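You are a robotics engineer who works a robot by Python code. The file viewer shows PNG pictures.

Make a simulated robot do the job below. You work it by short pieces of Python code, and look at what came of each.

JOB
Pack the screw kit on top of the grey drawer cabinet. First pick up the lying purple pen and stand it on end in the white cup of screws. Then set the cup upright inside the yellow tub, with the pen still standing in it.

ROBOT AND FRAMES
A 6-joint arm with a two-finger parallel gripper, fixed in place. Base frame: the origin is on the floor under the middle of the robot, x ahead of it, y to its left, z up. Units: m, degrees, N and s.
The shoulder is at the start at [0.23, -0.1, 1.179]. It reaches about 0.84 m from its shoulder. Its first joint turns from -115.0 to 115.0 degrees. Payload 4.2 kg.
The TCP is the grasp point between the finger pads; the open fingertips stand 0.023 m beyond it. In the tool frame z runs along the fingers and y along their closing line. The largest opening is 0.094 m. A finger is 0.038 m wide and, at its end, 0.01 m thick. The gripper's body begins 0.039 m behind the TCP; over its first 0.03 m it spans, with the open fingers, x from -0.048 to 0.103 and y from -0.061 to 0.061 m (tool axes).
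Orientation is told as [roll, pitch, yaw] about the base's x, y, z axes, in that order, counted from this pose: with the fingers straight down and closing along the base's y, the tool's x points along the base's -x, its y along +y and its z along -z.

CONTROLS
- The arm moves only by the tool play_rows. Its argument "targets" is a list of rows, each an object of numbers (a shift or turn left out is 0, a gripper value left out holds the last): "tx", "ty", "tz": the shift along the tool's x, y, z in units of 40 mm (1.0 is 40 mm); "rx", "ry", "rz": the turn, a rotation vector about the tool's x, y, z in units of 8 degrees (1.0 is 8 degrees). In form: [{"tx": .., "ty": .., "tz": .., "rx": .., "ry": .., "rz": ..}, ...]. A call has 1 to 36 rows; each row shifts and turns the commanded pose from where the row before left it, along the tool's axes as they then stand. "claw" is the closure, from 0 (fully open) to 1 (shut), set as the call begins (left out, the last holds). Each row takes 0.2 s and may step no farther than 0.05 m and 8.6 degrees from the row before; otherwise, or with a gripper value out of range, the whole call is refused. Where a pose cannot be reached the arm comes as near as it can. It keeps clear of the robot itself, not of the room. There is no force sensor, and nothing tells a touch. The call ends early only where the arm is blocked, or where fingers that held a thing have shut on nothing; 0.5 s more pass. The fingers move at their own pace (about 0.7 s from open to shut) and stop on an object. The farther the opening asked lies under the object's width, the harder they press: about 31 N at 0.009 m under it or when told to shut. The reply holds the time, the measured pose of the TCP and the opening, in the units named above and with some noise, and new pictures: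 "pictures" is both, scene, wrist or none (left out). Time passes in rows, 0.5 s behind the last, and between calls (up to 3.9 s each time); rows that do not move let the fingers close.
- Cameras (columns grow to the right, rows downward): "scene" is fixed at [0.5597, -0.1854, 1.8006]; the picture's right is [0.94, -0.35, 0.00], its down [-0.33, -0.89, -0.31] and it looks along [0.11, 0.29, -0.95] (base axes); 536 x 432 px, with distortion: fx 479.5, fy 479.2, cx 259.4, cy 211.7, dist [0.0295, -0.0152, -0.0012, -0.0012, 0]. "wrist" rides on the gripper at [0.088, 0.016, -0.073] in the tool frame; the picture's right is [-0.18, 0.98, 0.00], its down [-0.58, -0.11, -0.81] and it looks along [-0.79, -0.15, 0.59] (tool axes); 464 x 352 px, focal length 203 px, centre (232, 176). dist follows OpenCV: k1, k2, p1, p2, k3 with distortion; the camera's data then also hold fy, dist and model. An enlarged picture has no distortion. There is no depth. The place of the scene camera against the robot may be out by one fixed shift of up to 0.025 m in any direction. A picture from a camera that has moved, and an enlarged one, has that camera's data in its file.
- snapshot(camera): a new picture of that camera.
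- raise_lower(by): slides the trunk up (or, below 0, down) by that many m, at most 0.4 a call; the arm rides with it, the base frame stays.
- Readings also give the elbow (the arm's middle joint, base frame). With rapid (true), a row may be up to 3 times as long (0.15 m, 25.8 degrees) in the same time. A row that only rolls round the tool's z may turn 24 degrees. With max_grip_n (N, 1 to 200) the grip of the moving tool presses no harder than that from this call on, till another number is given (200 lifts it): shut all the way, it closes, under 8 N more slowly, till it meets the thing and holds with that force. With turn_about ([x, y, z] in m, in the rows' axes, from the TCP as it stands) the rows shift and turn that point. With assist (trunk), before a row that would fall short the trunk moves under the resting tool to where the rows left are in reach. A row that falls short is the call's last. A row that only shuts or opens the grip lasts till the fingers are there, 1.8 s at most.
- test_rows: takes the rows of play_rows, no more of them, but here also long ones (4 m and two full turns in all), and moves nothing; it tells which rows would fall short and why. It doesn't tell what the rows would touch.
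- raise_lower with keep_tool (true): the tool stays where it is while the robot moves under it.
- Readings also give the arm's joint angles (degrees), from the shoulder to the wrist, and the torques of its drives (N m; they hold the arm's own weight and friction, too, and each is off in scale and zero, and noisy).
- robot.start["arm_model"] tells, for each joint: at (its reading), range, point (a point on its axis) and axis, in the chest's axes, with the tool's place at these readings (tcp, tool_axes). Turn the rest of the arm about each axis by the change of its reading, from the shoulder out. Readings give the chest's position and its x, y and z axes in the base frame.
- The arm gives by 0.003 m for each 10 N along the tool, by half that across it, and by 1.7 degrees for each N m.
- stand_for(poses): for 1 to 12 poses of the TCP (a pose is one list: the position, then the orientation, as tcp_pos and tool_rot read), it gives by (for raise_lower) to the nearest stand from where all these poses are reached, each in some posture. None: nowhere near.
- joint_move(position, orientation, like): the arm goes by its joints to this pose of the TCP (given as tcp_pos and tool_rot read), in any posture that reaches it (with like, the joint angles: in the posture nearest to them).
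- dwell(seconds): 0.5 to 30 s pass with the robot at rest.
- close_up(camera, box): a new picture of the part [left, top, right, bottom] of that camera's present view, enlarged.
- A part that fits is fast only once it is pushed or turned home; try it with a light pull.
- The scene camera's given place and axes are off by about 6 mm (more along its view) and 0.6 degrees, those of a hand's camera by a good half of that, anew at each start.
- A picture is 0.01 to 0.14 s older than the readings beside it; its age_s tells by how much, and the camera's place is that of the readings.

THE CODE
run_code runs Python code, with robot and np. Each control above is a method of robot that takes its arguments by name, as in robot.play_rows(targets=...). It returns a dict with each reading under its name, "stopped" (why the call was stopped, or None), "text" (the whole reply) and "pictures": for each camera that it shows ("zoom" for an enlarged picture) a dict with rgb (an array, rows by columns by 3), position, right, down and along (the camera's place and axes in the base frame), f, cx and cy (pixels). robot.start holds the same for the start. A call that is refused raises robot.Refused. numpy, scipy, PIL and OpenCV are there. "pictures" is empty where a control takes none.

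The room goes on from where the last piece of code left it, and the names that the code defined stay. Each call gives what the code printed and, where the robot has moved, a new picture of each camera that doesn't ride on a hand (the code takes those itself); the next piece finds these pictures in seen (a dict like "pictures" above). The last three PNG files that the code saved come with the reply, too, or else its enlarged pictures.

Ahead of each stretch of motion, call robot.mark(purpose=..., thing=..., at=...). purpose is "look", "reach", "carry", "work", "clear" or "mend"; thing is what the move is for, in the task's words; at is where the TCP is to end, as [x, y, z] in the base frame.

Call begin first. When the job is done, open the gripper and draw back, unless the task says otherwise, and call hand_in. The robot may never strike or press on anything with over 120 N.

Request:
begin()

```text
The code runs in /workdir/runs/start0.
clock: 0.0
tcp_pos: [0.5233, 0.3012, 1.1643]
tool_rot: [0.0, 0.0, 0.0]
finger_gap: 0.094
joint angles: [-53.8, 30.3, 0.0, 89.1, 0.0, 60.5, 53.8]
joint torques: [0.14, -18.56, 0.06, -6.94, -0.09, 0.07, 0.09]
elbow: [0.3525, 0.0668, 1.4625]
trunk travel left (down, up): [-0.774, 0.216]
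chest position: [0.2303, -0.0003, 1.1797]
chest axes: [[1.0, -0.0002, 0.0], [0.0002, 1.0, 0.0], [0.0, 0.0, 1.0]]
at 0 s; pictures: scene
```

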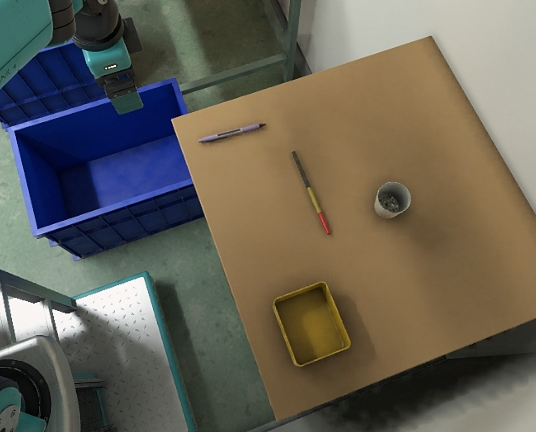

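```python
s=robot.start
for k,v in s.items():
    if k not in('pictures',): print(k, v)
for k,v in s['pictures'].items():
    print(k,{a:b for a,b in v.items() if a!='rgb'})
from PIL import Image
def save(p,name,scale=1):
    im=Image.fromarray(np.asarray(p['rgb']).astype(np.uint8))
    if scale!=1: im=im.resize((int(im.width*scale),int(im.height*scale)),Image.LANCZOS)
    im.save(name)
S0=robot.snapshot(camera='scene')['pictures']['scene']
save(S0,'s0.png',2)
W0=robot.snapshot(camera='wrist')['pictures']['wrist']
save(W0,'w0.png',2)
print({a:b for a,b in W0.items() if a!='rgb'})
```

```text
stopped None
text clock: 0.0
tcp_pos: [0.5233, 0.3012, 1.1643]
tool_rot: [0.0, 0.0, 0.0]
finger_gap: 0.094
joint angles: [-53.8, 30.3, 0.0, 89.1, 0.0, 60.5, 53.8]
joint torques: [0.14, -18.56, 0.06, -6.94, -0.09, 0.07, 0.09]
elbow: [0.3525, 0.0668, 1.4625]
trunk travel left (down, up): [-0.774, 0.216]
chest position: [0.2303, -0.0003, 1.1797]
chest axes: [[1.0, -0.0002, 0.0], [0.0002, 1.0, 0.0], [0.0, 0.0, 1.0]]
clock 0.0
tcp_pos [0.5233, 0.3012, 1.1643]
tool_rot [0.0, 0.0, 0.0]
finger_gap 0.094
joint angles [-53.8, 30.3, 0.0, 89.1, 0.0, 60.5, 53.8]
joint torques [0.14, -18.56, 0.06, -6.94, -0.09, 0.07, 0.09]
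elbow [0.3525, 0.0668, 1.4625]
trunk travel left (down, up) [-0.774, 0.216]
chest position [0.2303, -0.0003, 1.1797]
chest axes [[1.0, -0.0002, 0.0], [0.0002, 1.0, 0.0], [0.0, 0.0, 1.0]]
arm_model {'at': [-53.84, 30.34, 0.0, 89.14, 0.02, 60.51, 53.83], 'range': [[-112.0, 112.0], [-18.0, 155.0], [0.0, 0.0], [2.0, 147.0], [-84.0, 84.0], [-115.0, 115.0], [-172.0, 172.0]], 'point': [[-0.0001, -0.1, -0.0999], [-0.0001, -0.1, 0.0001], [0.0312, -0.0572, 0.0906], [0.1228, 0.0681, 0.2835], [0.2537, 0.2472, 0.2], [0.2927, 0.3006, 0.1626], [0.2927, 0.3006, 0.0926]], 'axis': [[0.0, 0.0, -1.0], [-0.8074, 0.59, 0.0], [0.0, 0.0, 0.0], [-0.8074, 0.59, 0.0], [-0.2904, -0.3974, -0.8705], [-0.8072, 0.5902, -0.0002], [0.0002, -0.0001, -1.0]], 'slides': [False, False, False, False, False, False, False], 'tcp': [0.2928, 0.3006, -0.0144], 'tool_axes': [[-1.0, 0.0001, -0.0002], [0.0001, 1.0, -0.0001], [0.0002, -0.0001, -1.0]]}
scene {'position': array([ 0.5597, -0.1854,  1.8006]), 'right': array([ 0.9378, -0.3473,  0.    ]), 'down': array([-0.3299, -0.8909, -0.3121]), 'along': array([ 0.1084,  0.2927, -0.95  ]), 'f': 479.5, 'cx': 259.4, 'cy': 211.7, 'fy': 479.2, 'dist': array([ 0.0295, -0.0152, -0.0012, -0.0012,  0.    ]), 'model': 'radial', 'age_s': 0.049}
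wrist {'position': array([0.436 , 0.3166, 1.2369]), 'right': array([ 1.832e-01,  9.831e-01, -3.000e-04]), 'down': array([ 0.5827, -0.1084,  0.8053]), 'along': array([ 0.7917, -0.1477, -0.5927]), 'f': 202.8, 'cx': 232.0, 'cy': 176.0, 'age_s': 0.048}
{'position': array([0.436 , 0.3166, 1.2369]), 'right': array([ 1.832e-01,  9.831e-01, -3.000e-04]), 'down': array([ 0.5827, -0.1084,  0.8053]), 'along': array([ 0.7917, -0.1477, -0.5927]), 'f': 202.8, 'cx': 232.0, 'cy': 176.0, 'age_s': 0.048}
at 0 s; pictures: s0.png, w0.png
```

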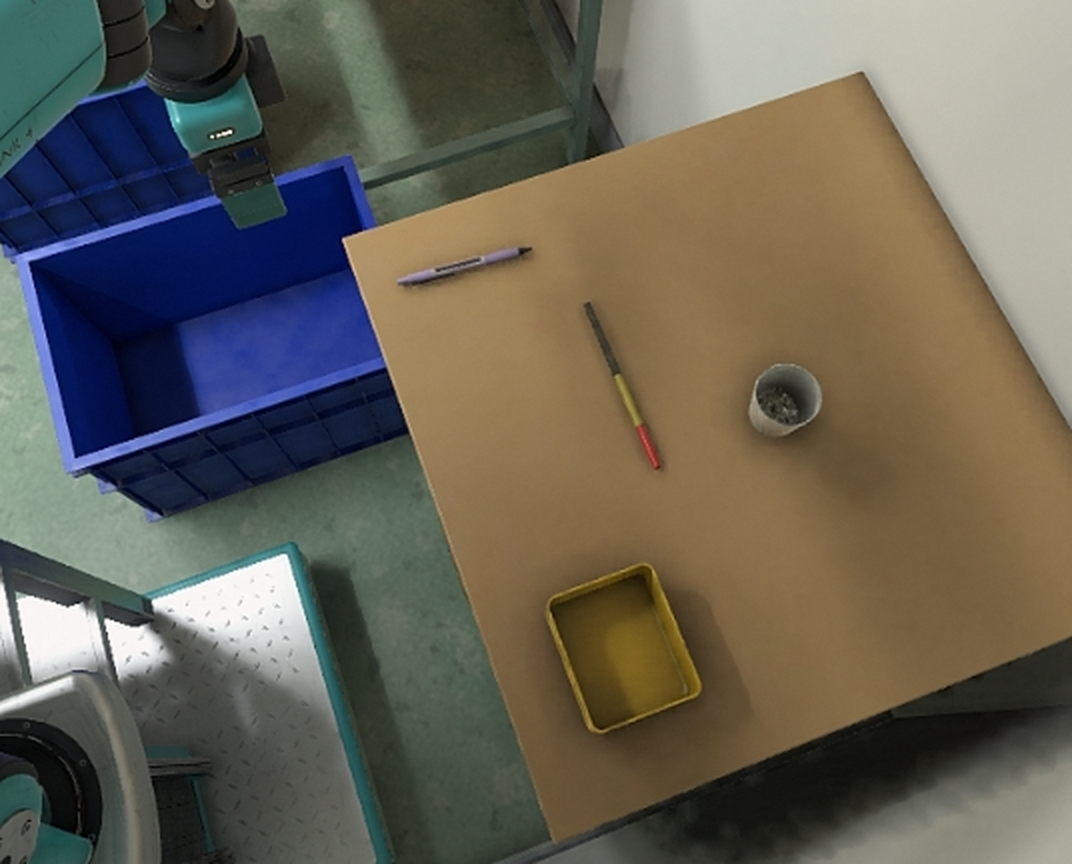

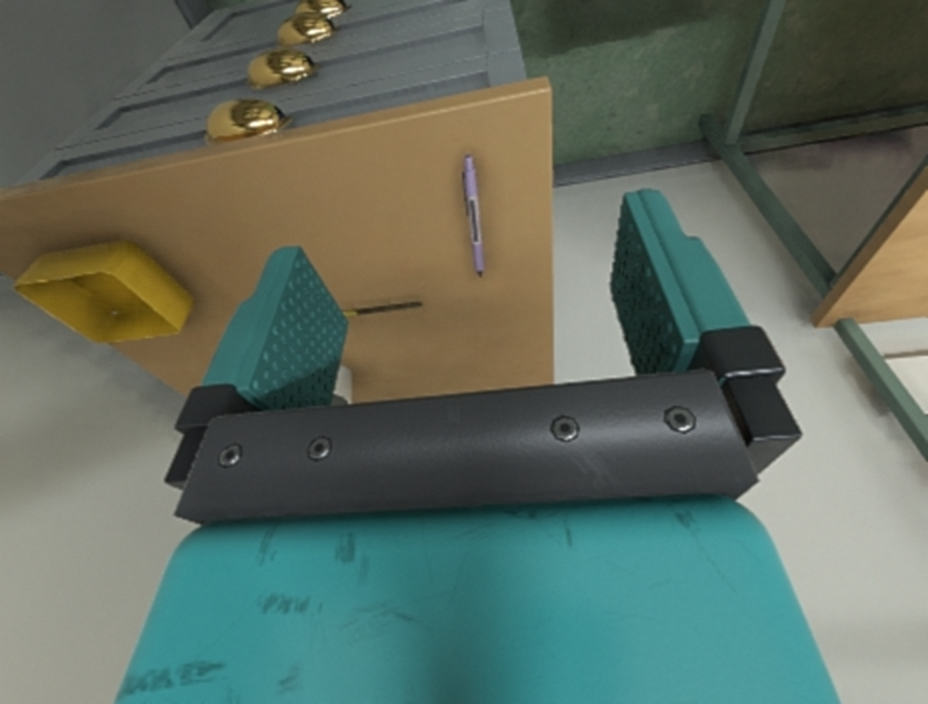

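```python
def zoom(cam,box,name):
    p=robot.close_up(camera=cam,box=box)['pictures']['zoom']
    save(p,name)
    print(name,p['rgb'].shape,{a:b for a,b in p.items() if a!='rgb'})
    return p
Zp=zoom('scene',[165,90,275,178],'zp.png')
Zc=zoom('scene',[355,170,430,230],'zc.png')
Zt=zoom('scene',[250,270,380,375],'zt.png')
```

```text
zp.png (434, 536, 3) {'position': array([ 0.5597, -0.1854,  1.8006]), 'right': array([ 0.9378, -0.3473,  0.    ]), 'down': array([-0.3299, -0.8909, -0.3121]), 'along': array([ 0.1084,  0.2927, -0.95  ]), 'f': 2339.0, 'cx': 459.6, 'cy': 595.2, 'age_s': 0.049}
zc.png (434, 536, 3) {'position': array([ 0.5597, -0.1854,  1.8006]), 'right': array([ 0.9378, -0.3473,  0.    ]), 'down': array([-0.3299, -0.8909, -0.3121]), 'along': array([ 0.1084,  0.2927, -0.95  ]), 'f': 3442.8, 'cx': -686.2, 'cy': 300.4, 'age_s': 0.049}
zt.png (434, 536, 3) {'position': array([ 0.5597, -0.1854,  1.8006]), 'right': array([ 0.9378, -0.3473,  0.    ]), 'down': array([-0.3299, -0.8909, -0.3121]), 'along': array([ 0.1084,  0.2927, -0.95  ]), 'f': 1978.8, 'cx': 38.6, 'cy': -239.9, 'age_s': 0.049}
at 0 s; pictures: zp.png, zc.png, zt.png
```

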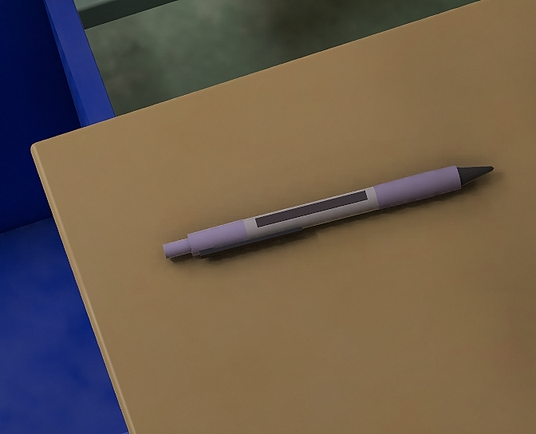

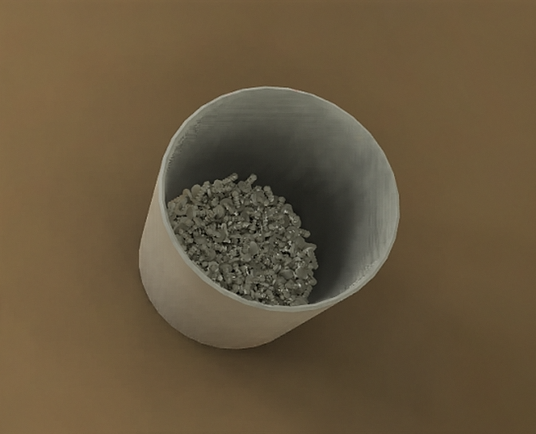

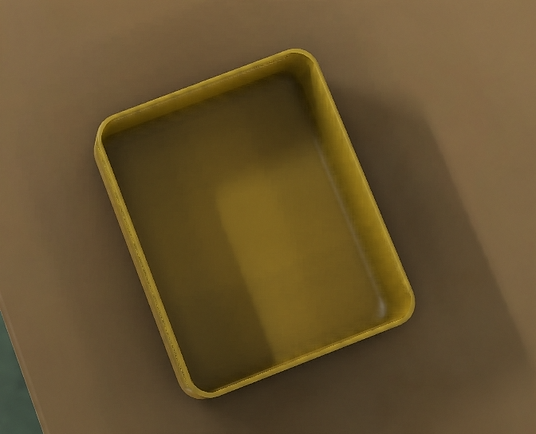

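```python
Wp=zoom('wrist',[170,30,320,144],'wp.png')
Wt=zoom('wrist',[0,100,110,184],'wt.png')
Zg=zoom('scene',[70,40,170,120],'zg.png')
```

```text
wp.png (352, 464, 3) {'position': array([0.436 , 0.3166, 1.2369]), 'right': array([ 1.832e-01,  9.831e-01, -3.000e-04]), 'down': array([ 0.5827, -0.1084,  0.8053]), 'along': array([ 0.7917, -0.1477, -0.5927]), 'f': 626.3, 'cx': 191.9, 'cy': 450.8, 'age_s': 0.048}
wt.png (352, 464, 3) {'position': array([0.436 , 0.3166, 1.2369]), 'right': array([ 1.832e-01,  9.831e-01, -3.000e-04]), 'down': array([ 0.5827, -0.1084,  0.8053]), 'along': array([ 0.7917, -0.1477, -0.5927]), 'f': 850.0, 'cx': 972.2, 'cy': 318.5, 'age_s': 0.048}
zg.png (434, 536, 3) {'position': array([ 0.5597, -0.1854,  1.8006]), 'right': array([ 0.9378, -0.3473,  0.    ]), 'down': array([-0.3299, -0.8909, -0.3121]), 'along': array([ 0.1084,  0.2927, -0.95  ]), 'f': 2589.2, 'cx': 1015.4, 'cy': 923.7, 'age_s': 0.049}
at 0 s; pictures: wp.png, wt.png, zg.png
```

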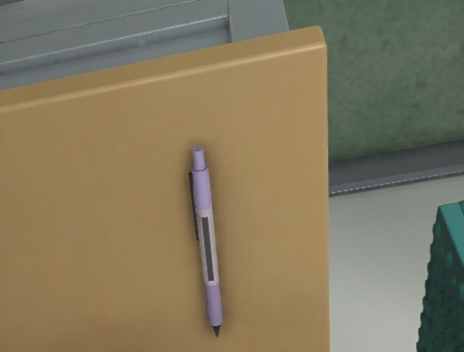

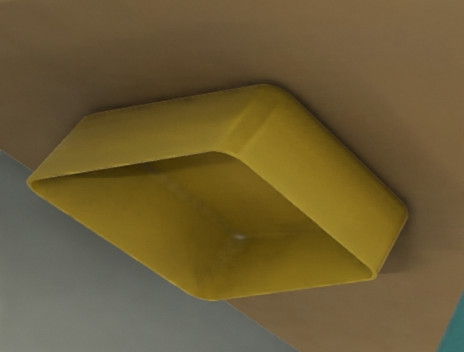

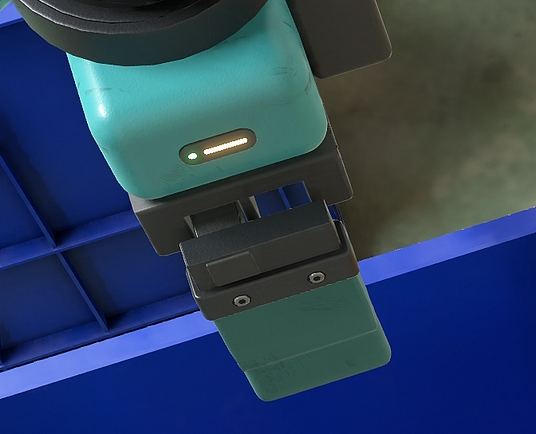

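```python
import cv2
def ray(p,u,v):
    if 'dist' in p and p.get('dist') is not None:
        K=np.array([[p['f'],0,p['cx']],[0,p.get('fy',p['f']),p['cy']],[0,0,1]])
        x,y=cv2.undistortPoints(np.array([[[u,v]]],float),K,np.array(p['dist'],float))[0,0]
    else:
        x=(u-p['cx'])/p['f']; y=(v-p['cy'])/p['f']
    d=np.array(p['along'])+x*np.array(p['right'])+y*np.array(p['down'])
    return np.array(p['position'],float),d/np.linalg.norm(d)
def tri(*rs):
    A=np.zeros((3,3));b=np.zeros(3)
    for o,d in rs:
        M=np.eye(3)-np.outer(d,d);A+=M;b+=M@o
    x=np.linalg.solve(A,b)
    return x,[float(np.linalg.norm(np.cross(x-o,d))) for o,d in rs]
def onz(p,u,v,z):
    o,d=ray(p,u,v);return o+d*(z-o[2])/d[2]
def proj(p,X):
    d=np.asarray(X)-p['position'];z=d@p['along']
    x=d@p['right']/z;y=d@p['down']/z
    if 'dist' in p:
        k1,k2,p1,p2,k3=p['dist'];r2=x*x+y*y;k=1+k1*r2+k2*r2*r2
        x,y=x*k+2*p1*x*y+p2*(r2+2*x*x),y*k+p1*(r2+2*y*y)+2*p2*x*y
    return np.stack([p['cx']+p['f']*x,p['cy']+p.get('fy',p['f'])*y],-1)
np.set_printoptions(precision=4,suppress=True)
print('button',tri(ray(Zp,164,250),ray(Wp,198,148)))
print('tip',tri(ray(Zp,494,168),ray(Wp,218,337)))
print('corner',tri(ray(Zp,33,146),ray(Wp,325,44)))
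print('tub rim near-left',tri(ray(Zt,102,123),ray(Wt,228,151)))
print('tub rim far-left',tri(ray(Zt,308,51),ray(Wt,377,277)))
print('tub rim far-right',tri(ray(Zt,411,317),ray(Wt,203,299)))
print('tub rim near-right',tri(ray(Zt,197,397),ray(Wt,28,183)))
for X in [[0.5233,0.3012-0.047-0.01,1.1643-0.023],[0.5233+0.019,0.3012-0.047-0.01,1.1643-0.023],[0.5233-0.019,0.3012-0.047-0.01,1.1643-0.023]]:
    print(proj(Zg,X))
```

```text
button (array([0.6031, 0.2838, 0.9044]), [0.006793757175277299, 0.00679375717527714])
tip (array([0.7472, 0.2736, 0.8996]), [0.005191444175445013, 0.00519144417544478])
corner (array([0.5653, 0.3515, 0.9035]), [0.006826839752736743, 0.006826839752736549])
tub rim near-left (array([ 0.6344, -0.0806,  0.9362]), [0.00844194635505165, 0.008441946355051523])
tub rim far-left (array([ 0.7302, -0.0817,  0.9353]), [0.008408796768225762, 0.008408796768225922])
tub rim far-right (array([ 0.73  , -0.2004,  0.9328]), [0.010550823243980014, 0.010550823243979926])
tub rim near-right (array([ 0.6336, -0.1997,  0.934 ]), [0.010774889647207379, 0.01077488964720748])
[380.8959 352.8112]
[444.1352 332.7449]
[317.3074 372.9883]
at 0 s; pictures: none, as the robot has not moved
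```

```python
Zg2=zoom('scene',[20,0,180,128],'zg2.png')
Wf1=zoom('wrist',[80,110,210,209],'wf1.png')
Wf2=zoom('wrist',[270,85,420,199],'wf2.png')
```

```text
zg2.png (434, 536, 3) {'position': array([ 0.5597, -0.1854,  1.8006]), 'right': array([ 0.9378, -0.3473,  0.    ]), 'down': array([-0.3299, -0.8909, -0.3121]), 'along': array([ 0.1084,  0.2927, -0.95  ]), 'f': 1621.3, 'cx': 802.0, 'cy': 712.3, 'age_s': 0.049}
wf1.png (352, 464, 3) {'position': array([0.436 , 0.3166, 1.2369]), 'right': array([ 0.1832,  0.9831, -0.0003]), 'down': array([ 0.5827, -0.1084,  0.8053]), 'along': array([ 0.7917, -0.1477, -0.5927]), 'f': 721.2, 'cx': 541.3, 'cy': 234.7, 'age_s': 0.048}
wf2.png (352, 464, 3) {'position': array([0.436 , 0.3166, 1.2369]), 'right': array([ 0.1832,  0.9831, -0.0003]), 'down': array([ 0.5827, -0.1084,  0.8053]), 'along': array([ 0.7917, -0.1477, -0.5927]), 'f': 626.3, 'cx': -116.9, 'cy': 281.0, 'age_s': 0.048}
at 0 s; pictures: zg2.png, wf1.png, wf2.png
```

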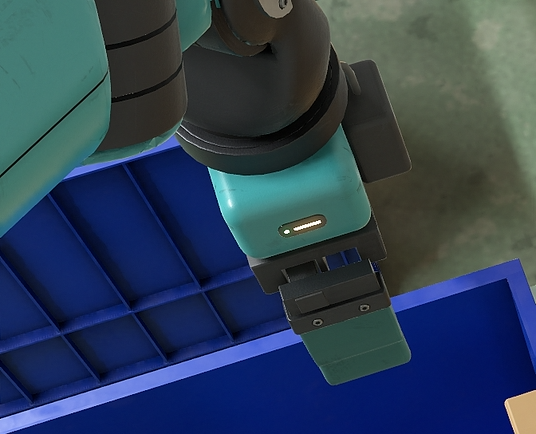

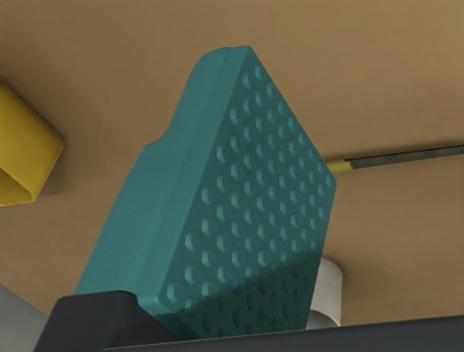

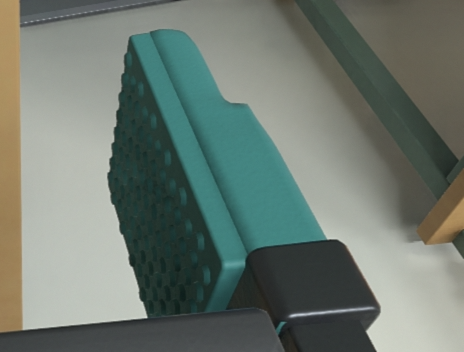

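```python
from scipy.spatial.transform import Rotation as Rot
from scipy.optimize import least_squares
R0=np.diag([-1.,1,-1])
def Rof(rpy): return Rot.from_euler('xyz',rpy,degrees=True).as_matrix()@R0
def rpyof(R): return Rot.from_matrix(R@R0.T).as_euler('xyz',degrees=True)
P0=np.array([0.5233,0.3012,1.1643])
T0=lambda q:P0+R0@np.array(q)
for q in [[0.019,-0.047,0.023],[-0.019,-0.047,0.023],[0.019,-0.057,0.023],[0.019,-0.047,-0.023]]: print(q,proj(Wf1,T0(q)))
for q in [[0.019,0.047,0.023],[-0.019,0.047,0.023],[0.019,0.057,0.023],[0.019,0.047,-0.023]]: print(q,proj(Wf2,T0(q)))
def adj(p,dt,dr):
    q=dict(p);Rr=Rot.from_rotvec(dr).as_matrix()
    q['position']=p['position']+dt
    for k in('right','down','along'): q[k]=Rr@p[k]
    return q
pairs=[((Zp,164,250),(Wp,198,148)),((Zp,494,168),(Wp,218,337)),((Zp,33,146),(Wp,325,44)),
((Zp,256,222),(Wp,205,217)),((Zp,367,195),(Wp,210.5,281)),
((Zt,104,122),(Wt,229,152)),((Zt,308,52),(Wt,376,277)),((Zt,410,317),(Wt,203,298)),((Zt,197,395),(Wt,29,183))]
def res(x):
    r=[]
    for (a,u,v),(b,u2,v2) in pairs:
        A=adj(a,x[:3],x[3:6]);B=adj(b,x[6:9],x[9:12])
        X,_=tri(ray(A,u,v),ray(B,u2,v2))
        r+=list((proj(A,X)-[u,v])/2)+list((proj(B,X)-[u2,v2])/2)
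    A=adj(Zg,x[:3],x[3:6])
    r+=list((proj(A,T0([0.019,-0.049,0.023]))-[263,404])/5)+list((proj(A,T0([-0.019,-0.049,0.023]))-[393,361])/5)
    r+=list(x[:3]/0.015)+list(x[3:6]/np.radians(0.4))+list(x[6:9]/0.002)+list(x[9:12]/np.radians(0.25))
    return np.array(r)
o=least_squares(res,np.zeros(12),x_scale=0.01);x=o.x;print(x,o.cost)
for (a,u,v),(b,u2,v2) in pairs:
    print(tri(ray(adj(a,x[:3],x[3:6]),u,v),ray(adj(b,x[6:9],x[9:12]),u2,v2)))
cal=x.copy()
```

```text
[0.019, -0.047, 0.023] [247.8687  51.7775]
[-0.019, -0.047, 0.023] [340.1695 194.8921]
[0.019, -0.057, 0.023] [193.0487  60.4407]
[0.019, -0.047, -0.023] [161.4479 286.2077]
[0.019, 0.047, 0.023] [140.5878  41.1879]
[-0.019, 0.047, 0.023] [115.7159 196.0331]
[0.019, 0.057, 0.023] [203.0929  31.3103]
[0.019, 0.047, -0.023] [229.5627 252.6278]
[ 0.0206  0.0205 -0.0097 -0.0031  0.0042  0.005   0.0008  0.0021  0.0017
  0.0025 -0.0038 -0.0017] 10.000319295117876
(array([0.6119, 0.2902, 0.9055]), [2.3065164930790193e-05, 2.306516493070386e-05])
(array([0.755 , 0.2797, 0.9025]), [0.0005447175344683127, 0.0005447175344682929])
(array([0.5749, 0.3589, 0.9007]), [0.00048064434495631505, 0.00048064434495626875])
(array([0.6518, 0.2872, 0.9092]), [0.000156676371912274, 0.0001566763719123233])
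(array([0.6993, 0.2831, 0.9086]), [0.0005497758379739277, 0.0005497758379740914])
(array([ 0.6417, -0.0682,  0.9435]), [0.001076388787557851, 0.0010763887875579999])
(array([ 0.735 , -0.0702,  0.9431]), [0.0006635137018968822, 0.0006635137018967731])
(array([ 0.7344, -0.1854,  0.9403]), [0.0007989644735666061, 0.0007989644735666254])
(array([ 0.6403, -0.1839,  0.9414]), [0.0007948773922841312, 0.0007948773922841674])
at 0 s; pictures: none, as the robot has not moved
```

```python
SA=lambda p:adj(p,cal[:3],cal[3:6])
save(Zc,'zc2.png',2)
Wc=zoom('wrist',[150,170,200,208],'wc.png')
```

```text
wc.png (352, 464, 3) {'position': array([0.436 , 0.3166, 1.2369]), 'right': array([ 0.1832,  0.9831, -0.0003]), 'down': array([ 0.5827, -0.1084,  0.8053]), 'along': array([ 0.7917, -0.1477, -0.5927]), 'f': 1878.9, 'cx': 760.0, 'cy': 55.6, 'age_s': 0.048}
at 0 s; pictures: zc2.png, wc.png
```

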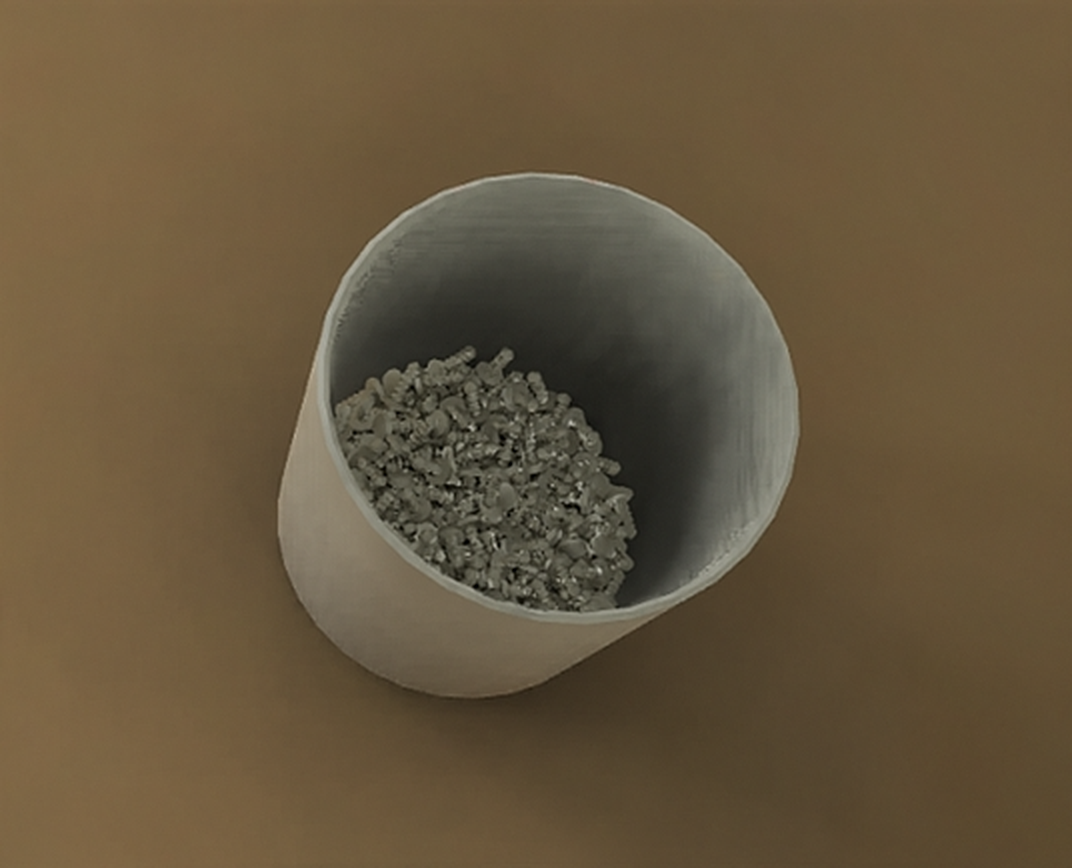

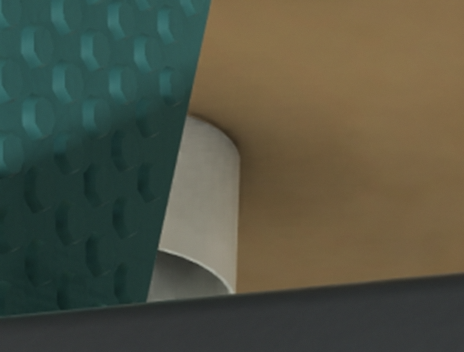

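```python
WA=lambda p:adj(p,cal[6:9],cal[9:12])
rim=np.array([[530,172],[620,185],[700,228],[762,290],[795,370],[798,440],[775,515],[715,583],[640,617],[570,622],[490,606],[420,570],[360,510],[322,430],[318,360],[342,280],[400,215],[460,185]])/2
base=np.array([[279,530],[290,580],[320,630],[370,672],[420,692],[470,698],[520,690]])/2
fill=np.array([[340,402],[385,375],[430,362],[530,378],[575,405],[605,450],[632,500],[634,550],[615,598]])/2
def circ(P):
    f=lambda c:np.linalg.norm(P[:,:2]-c[:2],axis=1)-c[2]
    o=least_squares(f,[*P[:,:2].mean(0),0.03]);return o.x,np.abs(o.fun).max()
ZT=0.899
print('base',circ(np.array([onz(SA(Zc),*q,ZT) for q in base])))
for h in[0.06,0.07,0.08,0.09,0.1]: print(h,circ(np.array([onz(SA(Zc),*q,ZT+h) for q in rim])))
for h in[0.0,0.01,0.02,0.03]: print('fill',h,circ(np.array([onz(SA(Zc),*q,ZT+h) for q in fill])))
for q in[(190,114),(220,130),(239,155)]: print(onz(WA(Wc),*q,ZT))
for h in[0.07,0.08,0.09]:
  for q in[(160,250),(200,262),(232,293)]: print(h,onz(WA(Wc),*q,ZT+h))
for q in [(171.5,119),(431,36),(276,421),(535,318),(535,214)]: print('top',onz(SA(S0),*q,ZT))
for q in [(294,152),(329,234)]: print('other',onz(SA(S0),*q,ZT))
```

```text
base (array([0.914 , 0.0309, 0.0236]), np.float64(3.8112183853068055e-05))
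0.06 (array([0.9121, 0.03  , 0.0307]), np.float64(0.00026420759629449536))
0.07 (array([0.9081, 0.0276, 0.0304]), np.float64(0.0002610315219125116))
0.08 (array([0.9041, 0.0253, 0.03  ]), np.float64(0.00025785544752121234))
0.09 (array([0.9001, 0.023 , 0.0296]), np.float64(0.00025467937311473426))
0.1 (array([0.8961, 0.0206, 0.0293]), np.float64(0.0002515032987181129))
fill 0.0 (array([0.9165, 0.0322, 0.0229]), np.float64(0.00060961030161652))
fill 0.01 (array([0.9127, 0.03  , 0.0226]), np.float64(0.0006027750971594158))
fill 0.02 (array([0.909 , 0.0278, 0.0224]), np.float64(0.0005959398927380018))
fill 0.03 (array([0.9052, 0.0256, 0.0221]), np.float64(0.0005891046882358329))
[0.8903 0.0491 0.899 ]
[0.9007 0.0548 0.899 ]
[0.9158 0.0548 0.899 ]
0.07 [0.859  0.0675 0.969 ]
0.07 [0.8674 0.0757 0.969 ]
0.07 [0.8862 0.0773 0.969 ]
0.08 [0.8433 0.0768 0.979 ]
0.08 [0.8515 0.0847 0.979 ]
0.08 [0.8696 0.0862 0.979 ]
0.09 [0.8276 0.0861 0.989 ]
0.09 [0.8355 0.0937 0.989 ]
0.09 [0.8529 0.0952 0.989 ]
top [0.5745 0.3605 0.899 ]
top [1.1705 0.3589 0.899 ]
top [ 0.5748 -0.2557  0.899 ]
top [ 1.076  -0.2545  0.899 ]
top [ 1.1764 -0.0809  0.899 ]
other [0.7867 0.2031 0.899 ]
other [0.7871 0.0188 0.899 ]
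at 0 s; pictures: none, as the robot has not moved
```

```python
AM=robot.start['arm_model'];Q0=np.array(AM['at']);CH0=np.array(robot.start['chest position'])
def fk(q,ch=None):
    ch=CH0 if ch is None else np.array(ch)
    R=np.eye(3);t=np.zeros(3)
    for i in range(7):
        a=np.array(AM['axis'][i]);n=np.linalg.norm(a)
        if n<.5: continue
        Ri=Rot.from_rotvec(a/n*np.radians(q[i]-Q0[i])).as_matrix();p=np.array(AM['point'][i])
        t=t+R@(p-Ri@p);R=R@Ri
    return ch+R@np.array(AM['tcp'])+t, R@np.array(AM['tool_axes']).T
idx=[0,1,3,4,5,6]
def ik(P,R,q0,ch=None):
    def f(x):
        q=np.zeros(7);q[idx]=x;p,r=fk(q,ch)
        return np.r_[(p-P)*1000,Rot.from_matrix(r@R.T).as_rotvec()*300]
    o=least_squares(f,np.array(q0,float)[idx]);q=np.zeros(7);q[idx]=o.x
    return q.round(1),round(float(np.abs(o.fun).max()),2)
def Rtop(az,phi):
    a,p=np.radians([az,phi]);h=np.array([np.cos(a),np.sin(a),0]);u=np.array([0,0,1.])
    z=h*np.cos(p)-u*np.sin(p);x=h*np.sin(p)+u*np.cos(p)
    return np.stack([x,np.cross(z,x),z],1)
qg=[-43,60,0,50,0,60,-133]
print('pen',ik(np.array([0.72,0.282,0.924]),Rtop(-4,90),qg))
for az in[0,-10,-20,-30,-45]:
    print(az,'ins',ik(np.array([0.935,0.025,1.017]),Rtop(az,15),[-11,60,0,70,0,-20,-170]),
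      '\n   cup',ik(np.array([0.914,0.031,0.95]),Rtop(az,42),[-11,60,0,70,0,0,-170]),
      '\n   tub',ik(np.array([0.688,-0.127,0.953]),Rtop(az,42),[3,60,0,90,0,0,-170]))
```

```text
pen (array([ -38. ,   73. ,    0. ,   51.5,   -0. ,   55.5, -138. ]), 0.0)
0 ins (array([ -15.8,   66.4,    0. ,   76.7,   19. ,  -36.1, -164.4]), 0.0) 
   cup (array([ -14.8,   67.8,    0. ,   71.2,   11. ,   -6. , -168.8]), 0.0) 
   tub (array([   6.3,   49.2,    0. ,  130.4,   -6.8,  -47.2, -189.2]), 0.0)
-10 ins (array([ -20.5,   69.2,    0. ,   71.4,   33.9,  -28.7, -153.5]), 0.0) 
   cup (array([ -18.2,   69.5,    0. ,   67.7,   20.6,   -1.5, -159.7]), 0.0) 
   tub (array([  -2.4,   49.4,    0. ,  130.2,   13.3,  -46.2, -161.9]), 0.0)
-20 ins (array([ -24. ,   73.4,    0. ,   62.6,   45.1,  -18.7, -148.1]), 0.0) 
   cup (array([ -21.1,   72.4,    0. ,   61.5,   29.4,    5.4, -152.7]), 0.0) 
   tub (array([  -9.3,   50.8,    0. ,  128.8,   28.4,  -40.1, -140.2]), 0.0)
-30 ins (array([ -26.7,   79.7,    0. ,   48.5,   54.5,   -7.1, -148.6]), 0.0) 
   cup (array([ -23.5,   76.8,    0. ,   51.9,   38.1,   14.2, -148.8]), 0.0) 
   tub (array([ -14.1,   52.2,    0. ,  126.3,   37.1,  -31.1, -125.7]), 0.0)
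-45 ins (array([ -29. ,   93.7,    0. ,   15.9,   67.6,    8.5, -160.6]), 14.21) 
   cup (array([ -26.4,   91.3,    0. ,   19.9,   55.7,   32.2, -155.5]), 5.44) 
   tub (array([ -18.4,   53.9,    0. ,  120.8,   43.6,  -15.7, -112.3]), 0.0)
at 0 s; pictures: none, as the robot has not moved
```

```python
from scipy.interpolate import CubicSpline
last=robot.snapshot(camera='wrist')
def pose(r=None):
    r=r or last
    return np.array(r['tcp_pos']),Rof(r['tool_rot'])
def rows_from(poses,start):
    P,R=start;rows=[]
    for p,r in poses:
        t=R.T@(p-P)/0.04;w=np.degrees(Rot.from_matrix(R.T@r).as_rotvec())/8
        rows.append(dict(zip(['tx','ty','tz','rx','ry','rz'],map(float,np.r_[t,w]))));P,R=p,r
    return rows
def ease(n,a=0.3):
    t=(np.arange(n)+.5)/n;v=np.minimum(1,np.minimum(t,1-t)/a);v=np.sin(v*np.pi/2)
    return np.cumsum(v)/v.sum()
def slerp(Ra,Rb,s): return Ra@Rot.from_rotvec(Rot.from_matrix(Ra.T@Rb).as_rotvec()*s).as_matrix()
def bez(C,s):
    C=[np.array(c,float) for c in C]
    while len(C)>1: C=[a*(1-s)+b*s for a,b in zip(C,C[1:])]
    return C[0]
def stepmax(rows): return max(np.linalg.norm([r['tx'],r['ty'],r['tz']])*.04 for r in rows),max(np.linalg.norm([r['rx'],r['ry'],r['rz']])*8 for r in rows)
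st=(P0,R0)
Ph=np.array([0.719,0.2825,0.975]);Rg=Rtop(-4.3,90)
ps=[(bez([P0,[0.66,0.29,1.15],Ph+[0,0,0.09],Ph],s),slerp(R0,Rg,s)) for s in ease(25,0.2)]
rows=rows_from(ps,st);print(stepmax(rows),rpyof(ps[12][1]))
print(robot.test_rows(targets=rows)['text'])
```

```text
(np.float64(0.016877413044097535), np.float64(8.213176776912148)) [ 0.      0.     91.9566]
every row is in reach
at 0 s; pictures: scene
```

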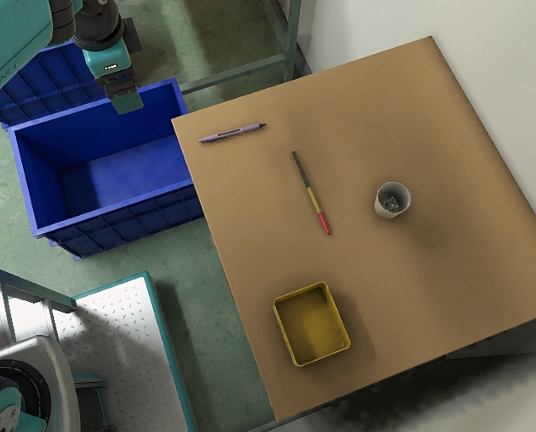

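```python
robot.mark(purpose='reach',thing='purple pen',at=[0.719,0.2825,0.923])
last=robot.play_rows(targets=rows,claw=0.6,pictures='both');print(last['text'])
CMD=ps[-1];r1=last
W1=last['pictures']['wrist'];S1=last['pictures']['scene'];save(W1,'w1.png',2)
Zg1=zoom('scene',[170,30,330,158],'zg1.png')
```

```text
clock: 5.5
tcp_pos: [0.72, 0.2806, 0.9746]
tool_rot: [0.1, -0.1, 175.6]
finger_gap: 0.038
joint angles: [-37.9, 66.9, 0.0, 54.5, 0.1, 58.7, -137.6]
joint torques: [-0.42, -25.37, -0.07, -7.03, -0.07, 0.0, 0.14]
elbow: [0.4975, 0.1069, 1.2855]
joints allow a turn about the tool's z of: [310.0, -30.0]
trunk travel left (down, up): [-0.774, 0.216]
chest position: [0.2303, -0.0003, 1.1797]
chest axes: [[1.0, 0.0, 0.0], [0.0, 1.0, 0.0], [0.0, 0.0, 1.0]]
zg1.png (434, 536, 3) {'position': array([ 0.5597, -0.1854,  1.8006]), 'right': array([ 0.9378, -0.3473,  0.    ]), 'down': array([-0.3299, -0.8909, -0.3121]), 'along': array([ 0.1084,  0.2927, -0.95  ]), 'f': 1608.8, 'cx': 299.2, 'cy': 610.1, 'age_s': 0.043}
at 5 s; pictures: scene, w1.png, zg1.png
```

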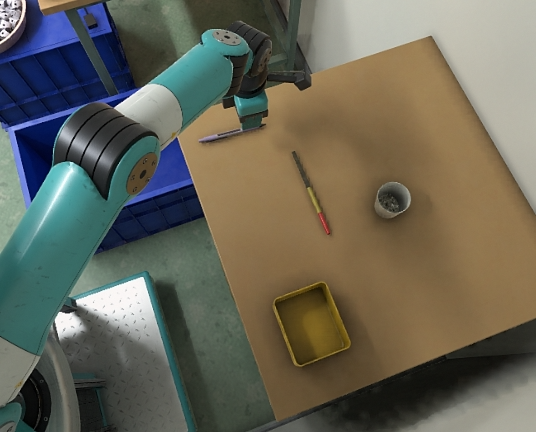

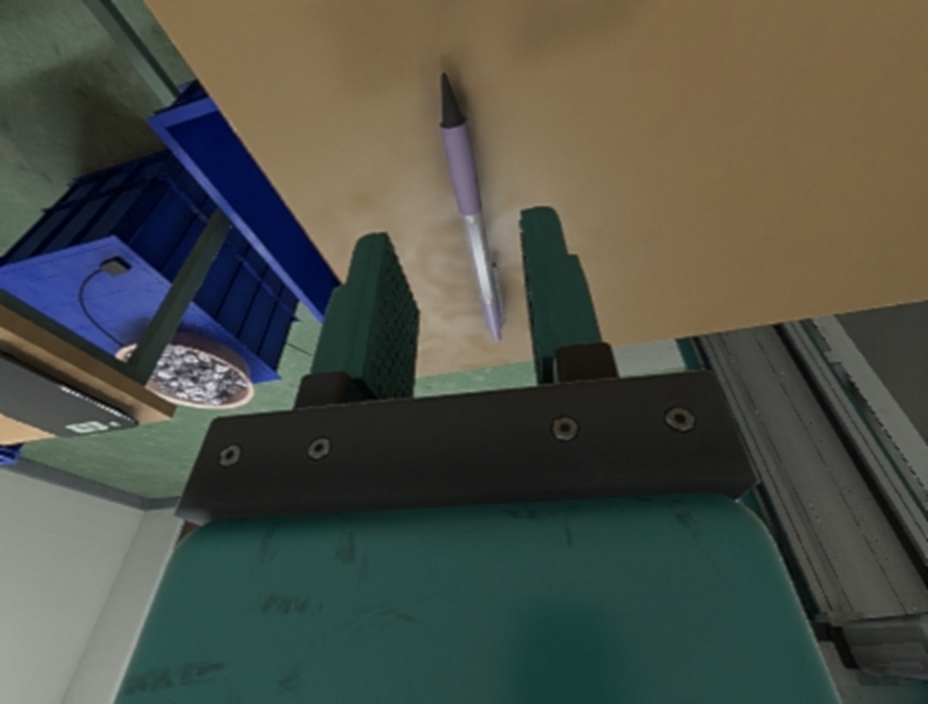

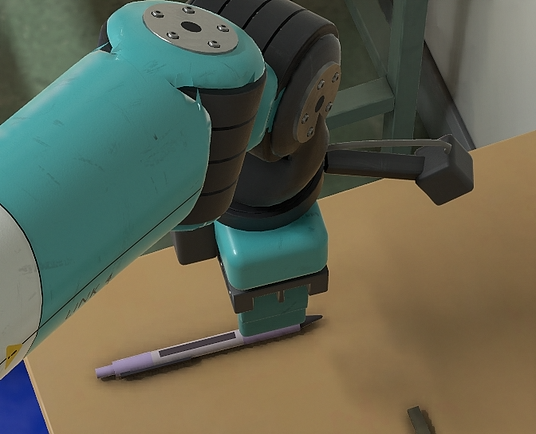

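```python
W1a=zoom('wrist',[170,25,295,120],'w1a.png')
W1b=zoom('wrist',[170,95,295,190],'w1b.png')
Zg1b=zoom('scene',[192,80,282,152],'zg1b.png')
for i in range(4):
    r=robot.snapshot(camera='wrist');print(r.get('tcp_pos'),r.get('tool_rot'),r['pictures']['wrist']['position'])
```

```text
w1a.png (352, 464, 3) {'position': array([0.8062, 0.2571, 1.0467]), 'right': array([-0.2617, -0.9652,  0.0035]), 'down': array([-0.5695,  0.1573,  0.8067]), 'along': array([-0.7792,  0.2091, -0.5909]), 'f': 751.6, 'cx': 230.1, 'cy': 559.5, 'age_s': 0.043}
w1b.png (352, 464, 3) {'position': array([0.8062, 0.2571, 1.0467]), 'right': array([-0.2617, -0.9652,  0.0035]), 'down': array([-0.5695,  0.1573,  0.8067]), 'along': array([-0.7792,  0.2091, -0.5909]), 'f': 751.6, 'cx': 230.1, 'cy': 300.1, 'age_s': 0.043}
zg1b.png (434, 536, 3) {'position': array([ 0.5597, -0.1854,  1.8006]), 'right': array([ 0.9378, -0.3473,  0.    ]), 'down': array([-0.3299, -0.8909, -0.3121]), 'along': array([ 0.1084,  0.2927, -0.95  ]), 'f': 2859.5, 'cx': 400.9, 'cy': 786.2, 'age_s': 0.043}
None None [0.8062 0.2571 1.0467]
None None [0.8062 0.2571 1.0467]
None None [0.8062 0.2571 1.0467]
None None [0.8062 0.2571 1.0467]
at 5 s; pictures: w1a.png, w1b.png, zg1b.png
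```

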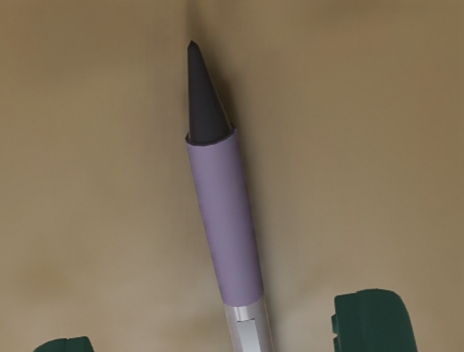

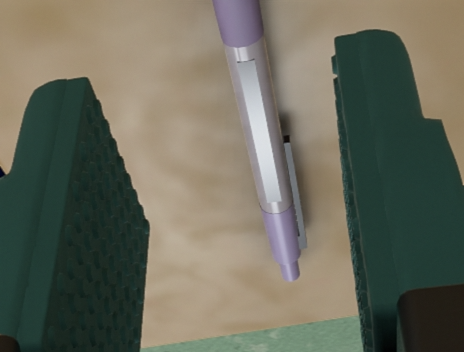

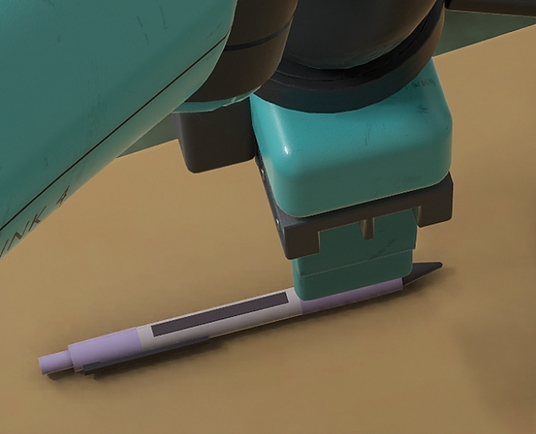

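```python
views={0:(P0,R0),1:pose(r1)}
obs={ # name: list of (kind, view, picture,u,v,sigma)
'tip':[('s',0,Zp,494,168,1.5),('w',0,Wp,218,337,1),('w',1,W1a,192,41,1.5),('s',0,Zg1b,443,264.5,1.5)],
'button':[('s',0,Zp,164,250.5,1.5),('w',0,Wp,198,149,1.5),('w',1,W1b,291.5,276,2),('s',0,Zg1b,39.5,365,1.5)],
'lab0':[('s',0,Zp,256,222.5,1.5),('w',0,Wp,205,217,1),('w',1,W1b,275,201.5,1),('s',0,Zg1b,152.5,331,1.5)],
'lab1':[('s',0,Zp,367,195,1.5),('w',0,Wp,210.5,281,1),('w',1,W1b,246,61,1),('s',0,Zg1b,287,297.5,1.5)],
'corner':[('s',0,Zp,33,146,3),('w',0,Wp,325,44,2)],
't0':[('s',0,Zt,104,122,4),('w',0,Wt,229,152,4)],'t1':[('s',0,Zt,308,52,4),('w',0,Wt,376,277,4)],
't2':[('s',0,Zt,410,317,4),('w',0,Wt,203,298,4)],'t3':[('s',0,Zt,197,395,4),('w',0,Wt,29,183,4)]}
tobs=[('s',0,Zg,[0.019,-0.049,0.023],263,404,6),('s',0,Zg,[-0.019,-0.049,0.023],393,361,6),
('s',1,Zg1b,[-0.019,0.026,0.023],297,302,6),('s',1,Zg1b,[0.019,0.026,0.023],413,273,6),
('w',0,Wf1,[0.019,-0.047,0.023],249,45,5),('w',0,Wf1,[-0.019,-0.047,0.023],337,180,8),
('w',0,Wf2,[0.019,0.047,0.023],130,36,5),('w',0,Wf2,[-0.019,0.047,0.023],109,185,8),
('w',1,W1b,[0.019,-0.019,0.023],89,77,5),('w',1,W1b,[-0.019,-0.019,0.023],148,226,8),('w',1,W1b,[0.019,0.019,0.023],335,37,5)]
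tobs[0]=('s',0,Zg,[0.019,-0.054,0.023],263,404,6);tobs[1]=('s',0,Zg,[-0.019,-0.054,0.023],393,361,6)
def camof(kind,v,p,x):
    if kind=='s': return adj(p,x[:3],x[3:6])
    P,R=views[v];e=x[12+6*v:18+6*v] if len(x)>=18+6*v else np.zeros(6)
    q=adj(p,R@x[6:9],R@x[9:12]);Re=Rot.from_rotvec(e[3:]).as_matrix()
    return adj(q,e[:3]+(Re-np.eye(3))@(q['position']-P),e[3:])
def toolpt(v,q,x):
    P,R=views[v];e=x[12+6*v:18+6*v];return P+e[:3]+Rot.from_rotvec(e[3:]).as_matrix()@R@np.array(q)
names=list(obs);nv=len(views);nb=12+6*nv
def res(x):
    r=[]
    for i,n in enumerate(names):
        X=x[nb+3*i:nb+3*i+3]
        for k,v,p,u,w,s in obs[n]: r+=list((proj(camof(k,v,p,x),X)-[u,w])/s)
    for k,v,p,q,u,w,s in tobs: r+=list((proj(camof(k,v,p,x),toolpt(v,q,x))-[u,w])/s)
    r+=list(x[:3]/0.015)+list(x[3:6]/np.radians(0.4))+list(x[6:9]/0.0025)+list(x[9:12]/np.radians(0.25))
    for v in range(nv): r+=list(x[12+6*v:15+6*v]/0.0006)+list(x[15+6*v:18+6*v]/np.radians(0.1))
    return np.array(r)
x0=np.r_[cal[:6],np.zeros(nb-6),np.concatenate([tri(*[ray(p,u,w) for k,v,p,u,w,s in obs[n]])[0] for n in names])]
o=least_squares(res,x0,x_scale=0.01);X=o.x;print(o.cost,X[:nb]);sd=np.sqrt(np.diag(np.linalg.inv(o.jac.T@o.jac)))
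for i,n in enumerate(names): print(n,X[nb+3*i:nb+3*i+3],sd[nb+3*i:nb+3*i+3])
print(o.fun.round(1))
cal=X[:nb].copy()
```

```text
11.184205268319552 [ 0.0149  0.0187 -0.0112 -0.0056 -0.003   0.0018  0.0011  0.     -0.0034
 -0.0012 -0.0037 -0.0004  0.      0.     -0.0001  0.0004 -0.0002 -0.
 -0.0001 -0.0001  0.0001  0.0002  0.0003 -0.0001]
tip [0.7576 0.2765 0.8993] [0.0008 0.0007 0.0018]
button [0.6143 0.2876 0.8996] [0.0009 0.0007 0.0014]
lab0 [0.6544 0.2845 0.9036] [0.0008 0.0006 0.0013]
lab1 [0.7021 0.2807 0.9038] [0.0008 0.0006 0.0014]
corner [0.5773 0.3582 0.8922] [0.0015 0.0013 0.0032]
t0 [ 0.642  -0.0726  0.944 ] [0.002  0.0026 0.0031]
t1 [ 0.7357 -0.0745  0.9433] [0.0023 0.0025 0.0034]
t2 [ 0.7348 -0.1897  0.9404] [0.0025 0.0032 0.0037]
t3 [ 0.6406 -0.1879  0.9418] [0.0022 0.0032 0.0034]
[-0.4  0.3 -0.6  0.5 -0.2 -0.2 -0.5 -0.   0.2  0.1  0.2 -0.3 -0.1  0.4
  0.2  0.   0.4  0.4 -0.1 -0.1 -0.3  0.2  0.1  0.1 -0.2  0.2  0.8 -0.
  0.3  0.   0.3 -0.1  0.1 -0.2 -0.1 -0.1 -0.6  0.6  0.5  0.6 -0.2  0.2
  0.2  0.2  0.4 -0.4 -0.4 -0.4  0.4 -0.3 -0.3 -0.3 -0.3 -0.5 -0.2 -0.2
  0.3 -1.2 -0.4 -1.   1.  -0.7  0.8  0.5  0.7 -0.6  0.2  0.1 -0.5  0.
  0.4  0.9 -1.5  0.1  1.   1.2 -0.7 -0.8 -0.4  0.3  0.5  0.  -1.4 -0.3
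 -0.9 -0.1  0.1  0.  -0.1  0.2 -0.1 -0.  -0.1 -0.1  0.1  0.1  0.2 -0.1]
at 5 s; pictures: none, as the robot has not moved
```

```python
Pg=np.array([0.720,0.2794,0.9190]);Rg=Rtop(-4.4,90)
st=pose()
ps=[(bez([st[0],Pg],s),slerp(st[1],Rg,s)) for s in ease(6,0.45)]
rows=rows_from(ps,st)
robot.mark(purpose='reach',thing='purple pen',at=Pg.tolist())
last=robot.play_rows(targets=rows,pictures='wrist');print(last['text']);r2=last
W2=last['pictures']['wrist']
W2a=zoom('wrist',[160,70,305,180],'w2a.png')
W2b=zoom('wrist',[180,120,290,204],'w2b.png')
Zg2=zoom('scene',[192,90,282,162],'zg2.png')
```

```text
clock: 7.1
tcp_pos: [0.7196, 0.2814, 0.9279]
tool_rot: [0.3, 0.3, 175.5]
finger_gap: 0.0379
joint angles: [-38.1, 72.5, 0.0, 51.9, 0.7, 55.6, -138.0]
joint torques: [1.38, -14.58, -0.04, -2.41, -0.2, -0.62, -0.18]
elbow: [0.4991, 0.1162, 1.2491]
joints allow a turn about the tool's z of: [310.0, -30.0]
trunk travel left (down, up): [-0.774, 0.216]
chest position: [0.229, 0.0002, 1.1788]
chest axes: [[1.0, 0.0001, 0.0007], [-0.0001, 1.0, 0.0002], [-0.0007, -0.0002, 1.0]]
w2a.png (352, 464, 3) {'position': array([0.8056, 0.2586, 1.0001]), 'right': array([-0.2603, -0.9655,  0.0036]), 'down': array([-0.5747,  0.158 ,  0.803 ]), 'along': array([-0.7759,  0.2069, -0.596 ]), 'f': 649.1, 'cx': 230.4, 'cy': 339.2, 'age_s': 0.056}
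w2b.png (352, 464, 3) {'position': array([0.8056, 0.2586, 1.0001]), 'right': array([-0.2603, -0.9655,  0.0036]), 'down': array([-0.5747,  0.158 ,  0.803 ]), 'along': array([-0.7759,  0.2069, -0.596 ]), 'f': 850.0, 'cx': 219.4, 'cy': 234.7, 'age_s': 0.056}
zg2.png (434, 536, 3) {'position': array([ 0.5597, -0.1854,  1.8006]), 'right': array([ 0.9378, -0.3473,  0.    ]), 'down': array([-0.3299, -0.8909, -0.3121]), 'along': array([ 0.1084,  0.2927, -0.95  ]), 'f': 2856.9, 'cx': 401.0, 'cy': 726.6, 'age_s': 0.023}
at 7 s; pictures: scene, w2a.png, w2b.png, zg2.png
```

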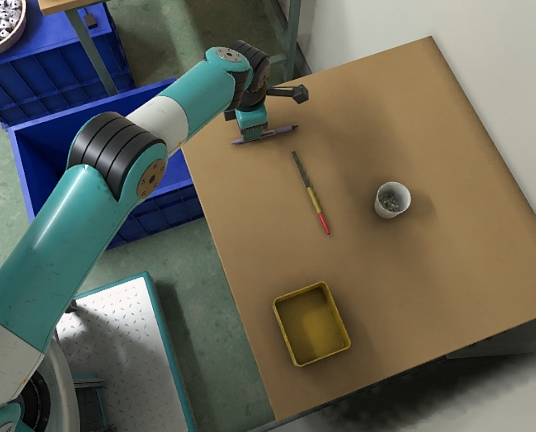

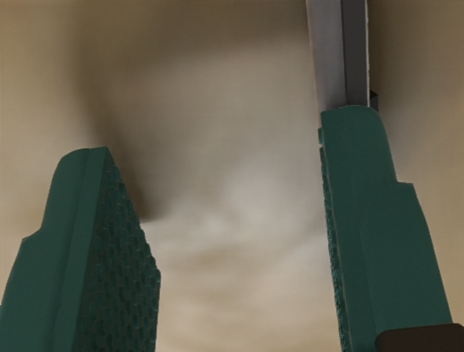

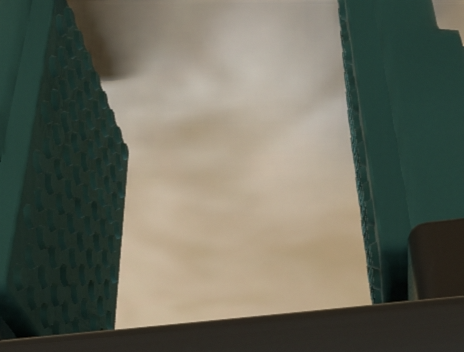

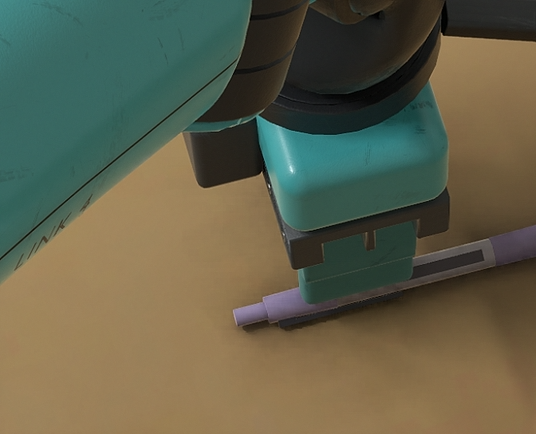

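```python
st=pose()
Pu=st[0]+[0,0,0.035]
ps=[(bez([st[0],Pu],s),st[1]) for s in ease(4,0.45)]
robot.mark(purpose='mend',thing='purple pen',at=Pu.tolist())
last=robot.play_rows(targets=rows_from(ps,st),pictures='wrist');print(last['text']);r3=last
W3=last['pictures']['wrist'];save(W3,'w3.png',2)
Zg3=zoom('scene',[220,90,310,162],'zg3.png')
```

```text
clock: 8.2
tcp_pos: [0.7187, 0.2807, 0.9549]
tool_rot: [-0.1, 0.2, 175.8]
finger_gap: 0.038
joint angles: [-37.9, 68.6, 0.0, 55.0, 0.1, 56.3, -138.0]
joint torques: [0.27, -25.87, -0.1, -6.5, -0.11, 0.0, 0.09]
elbow: [0.4959, 0.1071, 1.2715]
joints allow a turn about the tool's z of: [310.0, -30.0]
trunk travel left (down, up): [-0.774, 0.216]
chest position: [0.2302, -0.0012, 1.178]
chest axes: [[1.0, 0.0, 0.0], [0.0, 1.0, 0.0], [0.0, 0.0, 1.0]]
zg3.png (434, 536, 3) {'position': array([ 0.5597, -0.1854,  1.8006]), 'right': array([ 0.9378, -0.3473,  0.    ]), 'down': array([-0.3299, -0.8909, -0.3121]), 'along': array([ 0.1084,  0.2927, -0.95  ]), 'f': 2856.9, 'cx': 234.3, 'cy': 726.8, 'age_s': 0.042}
at 8 s; pictures: scene, w3.png, zg3.png
```

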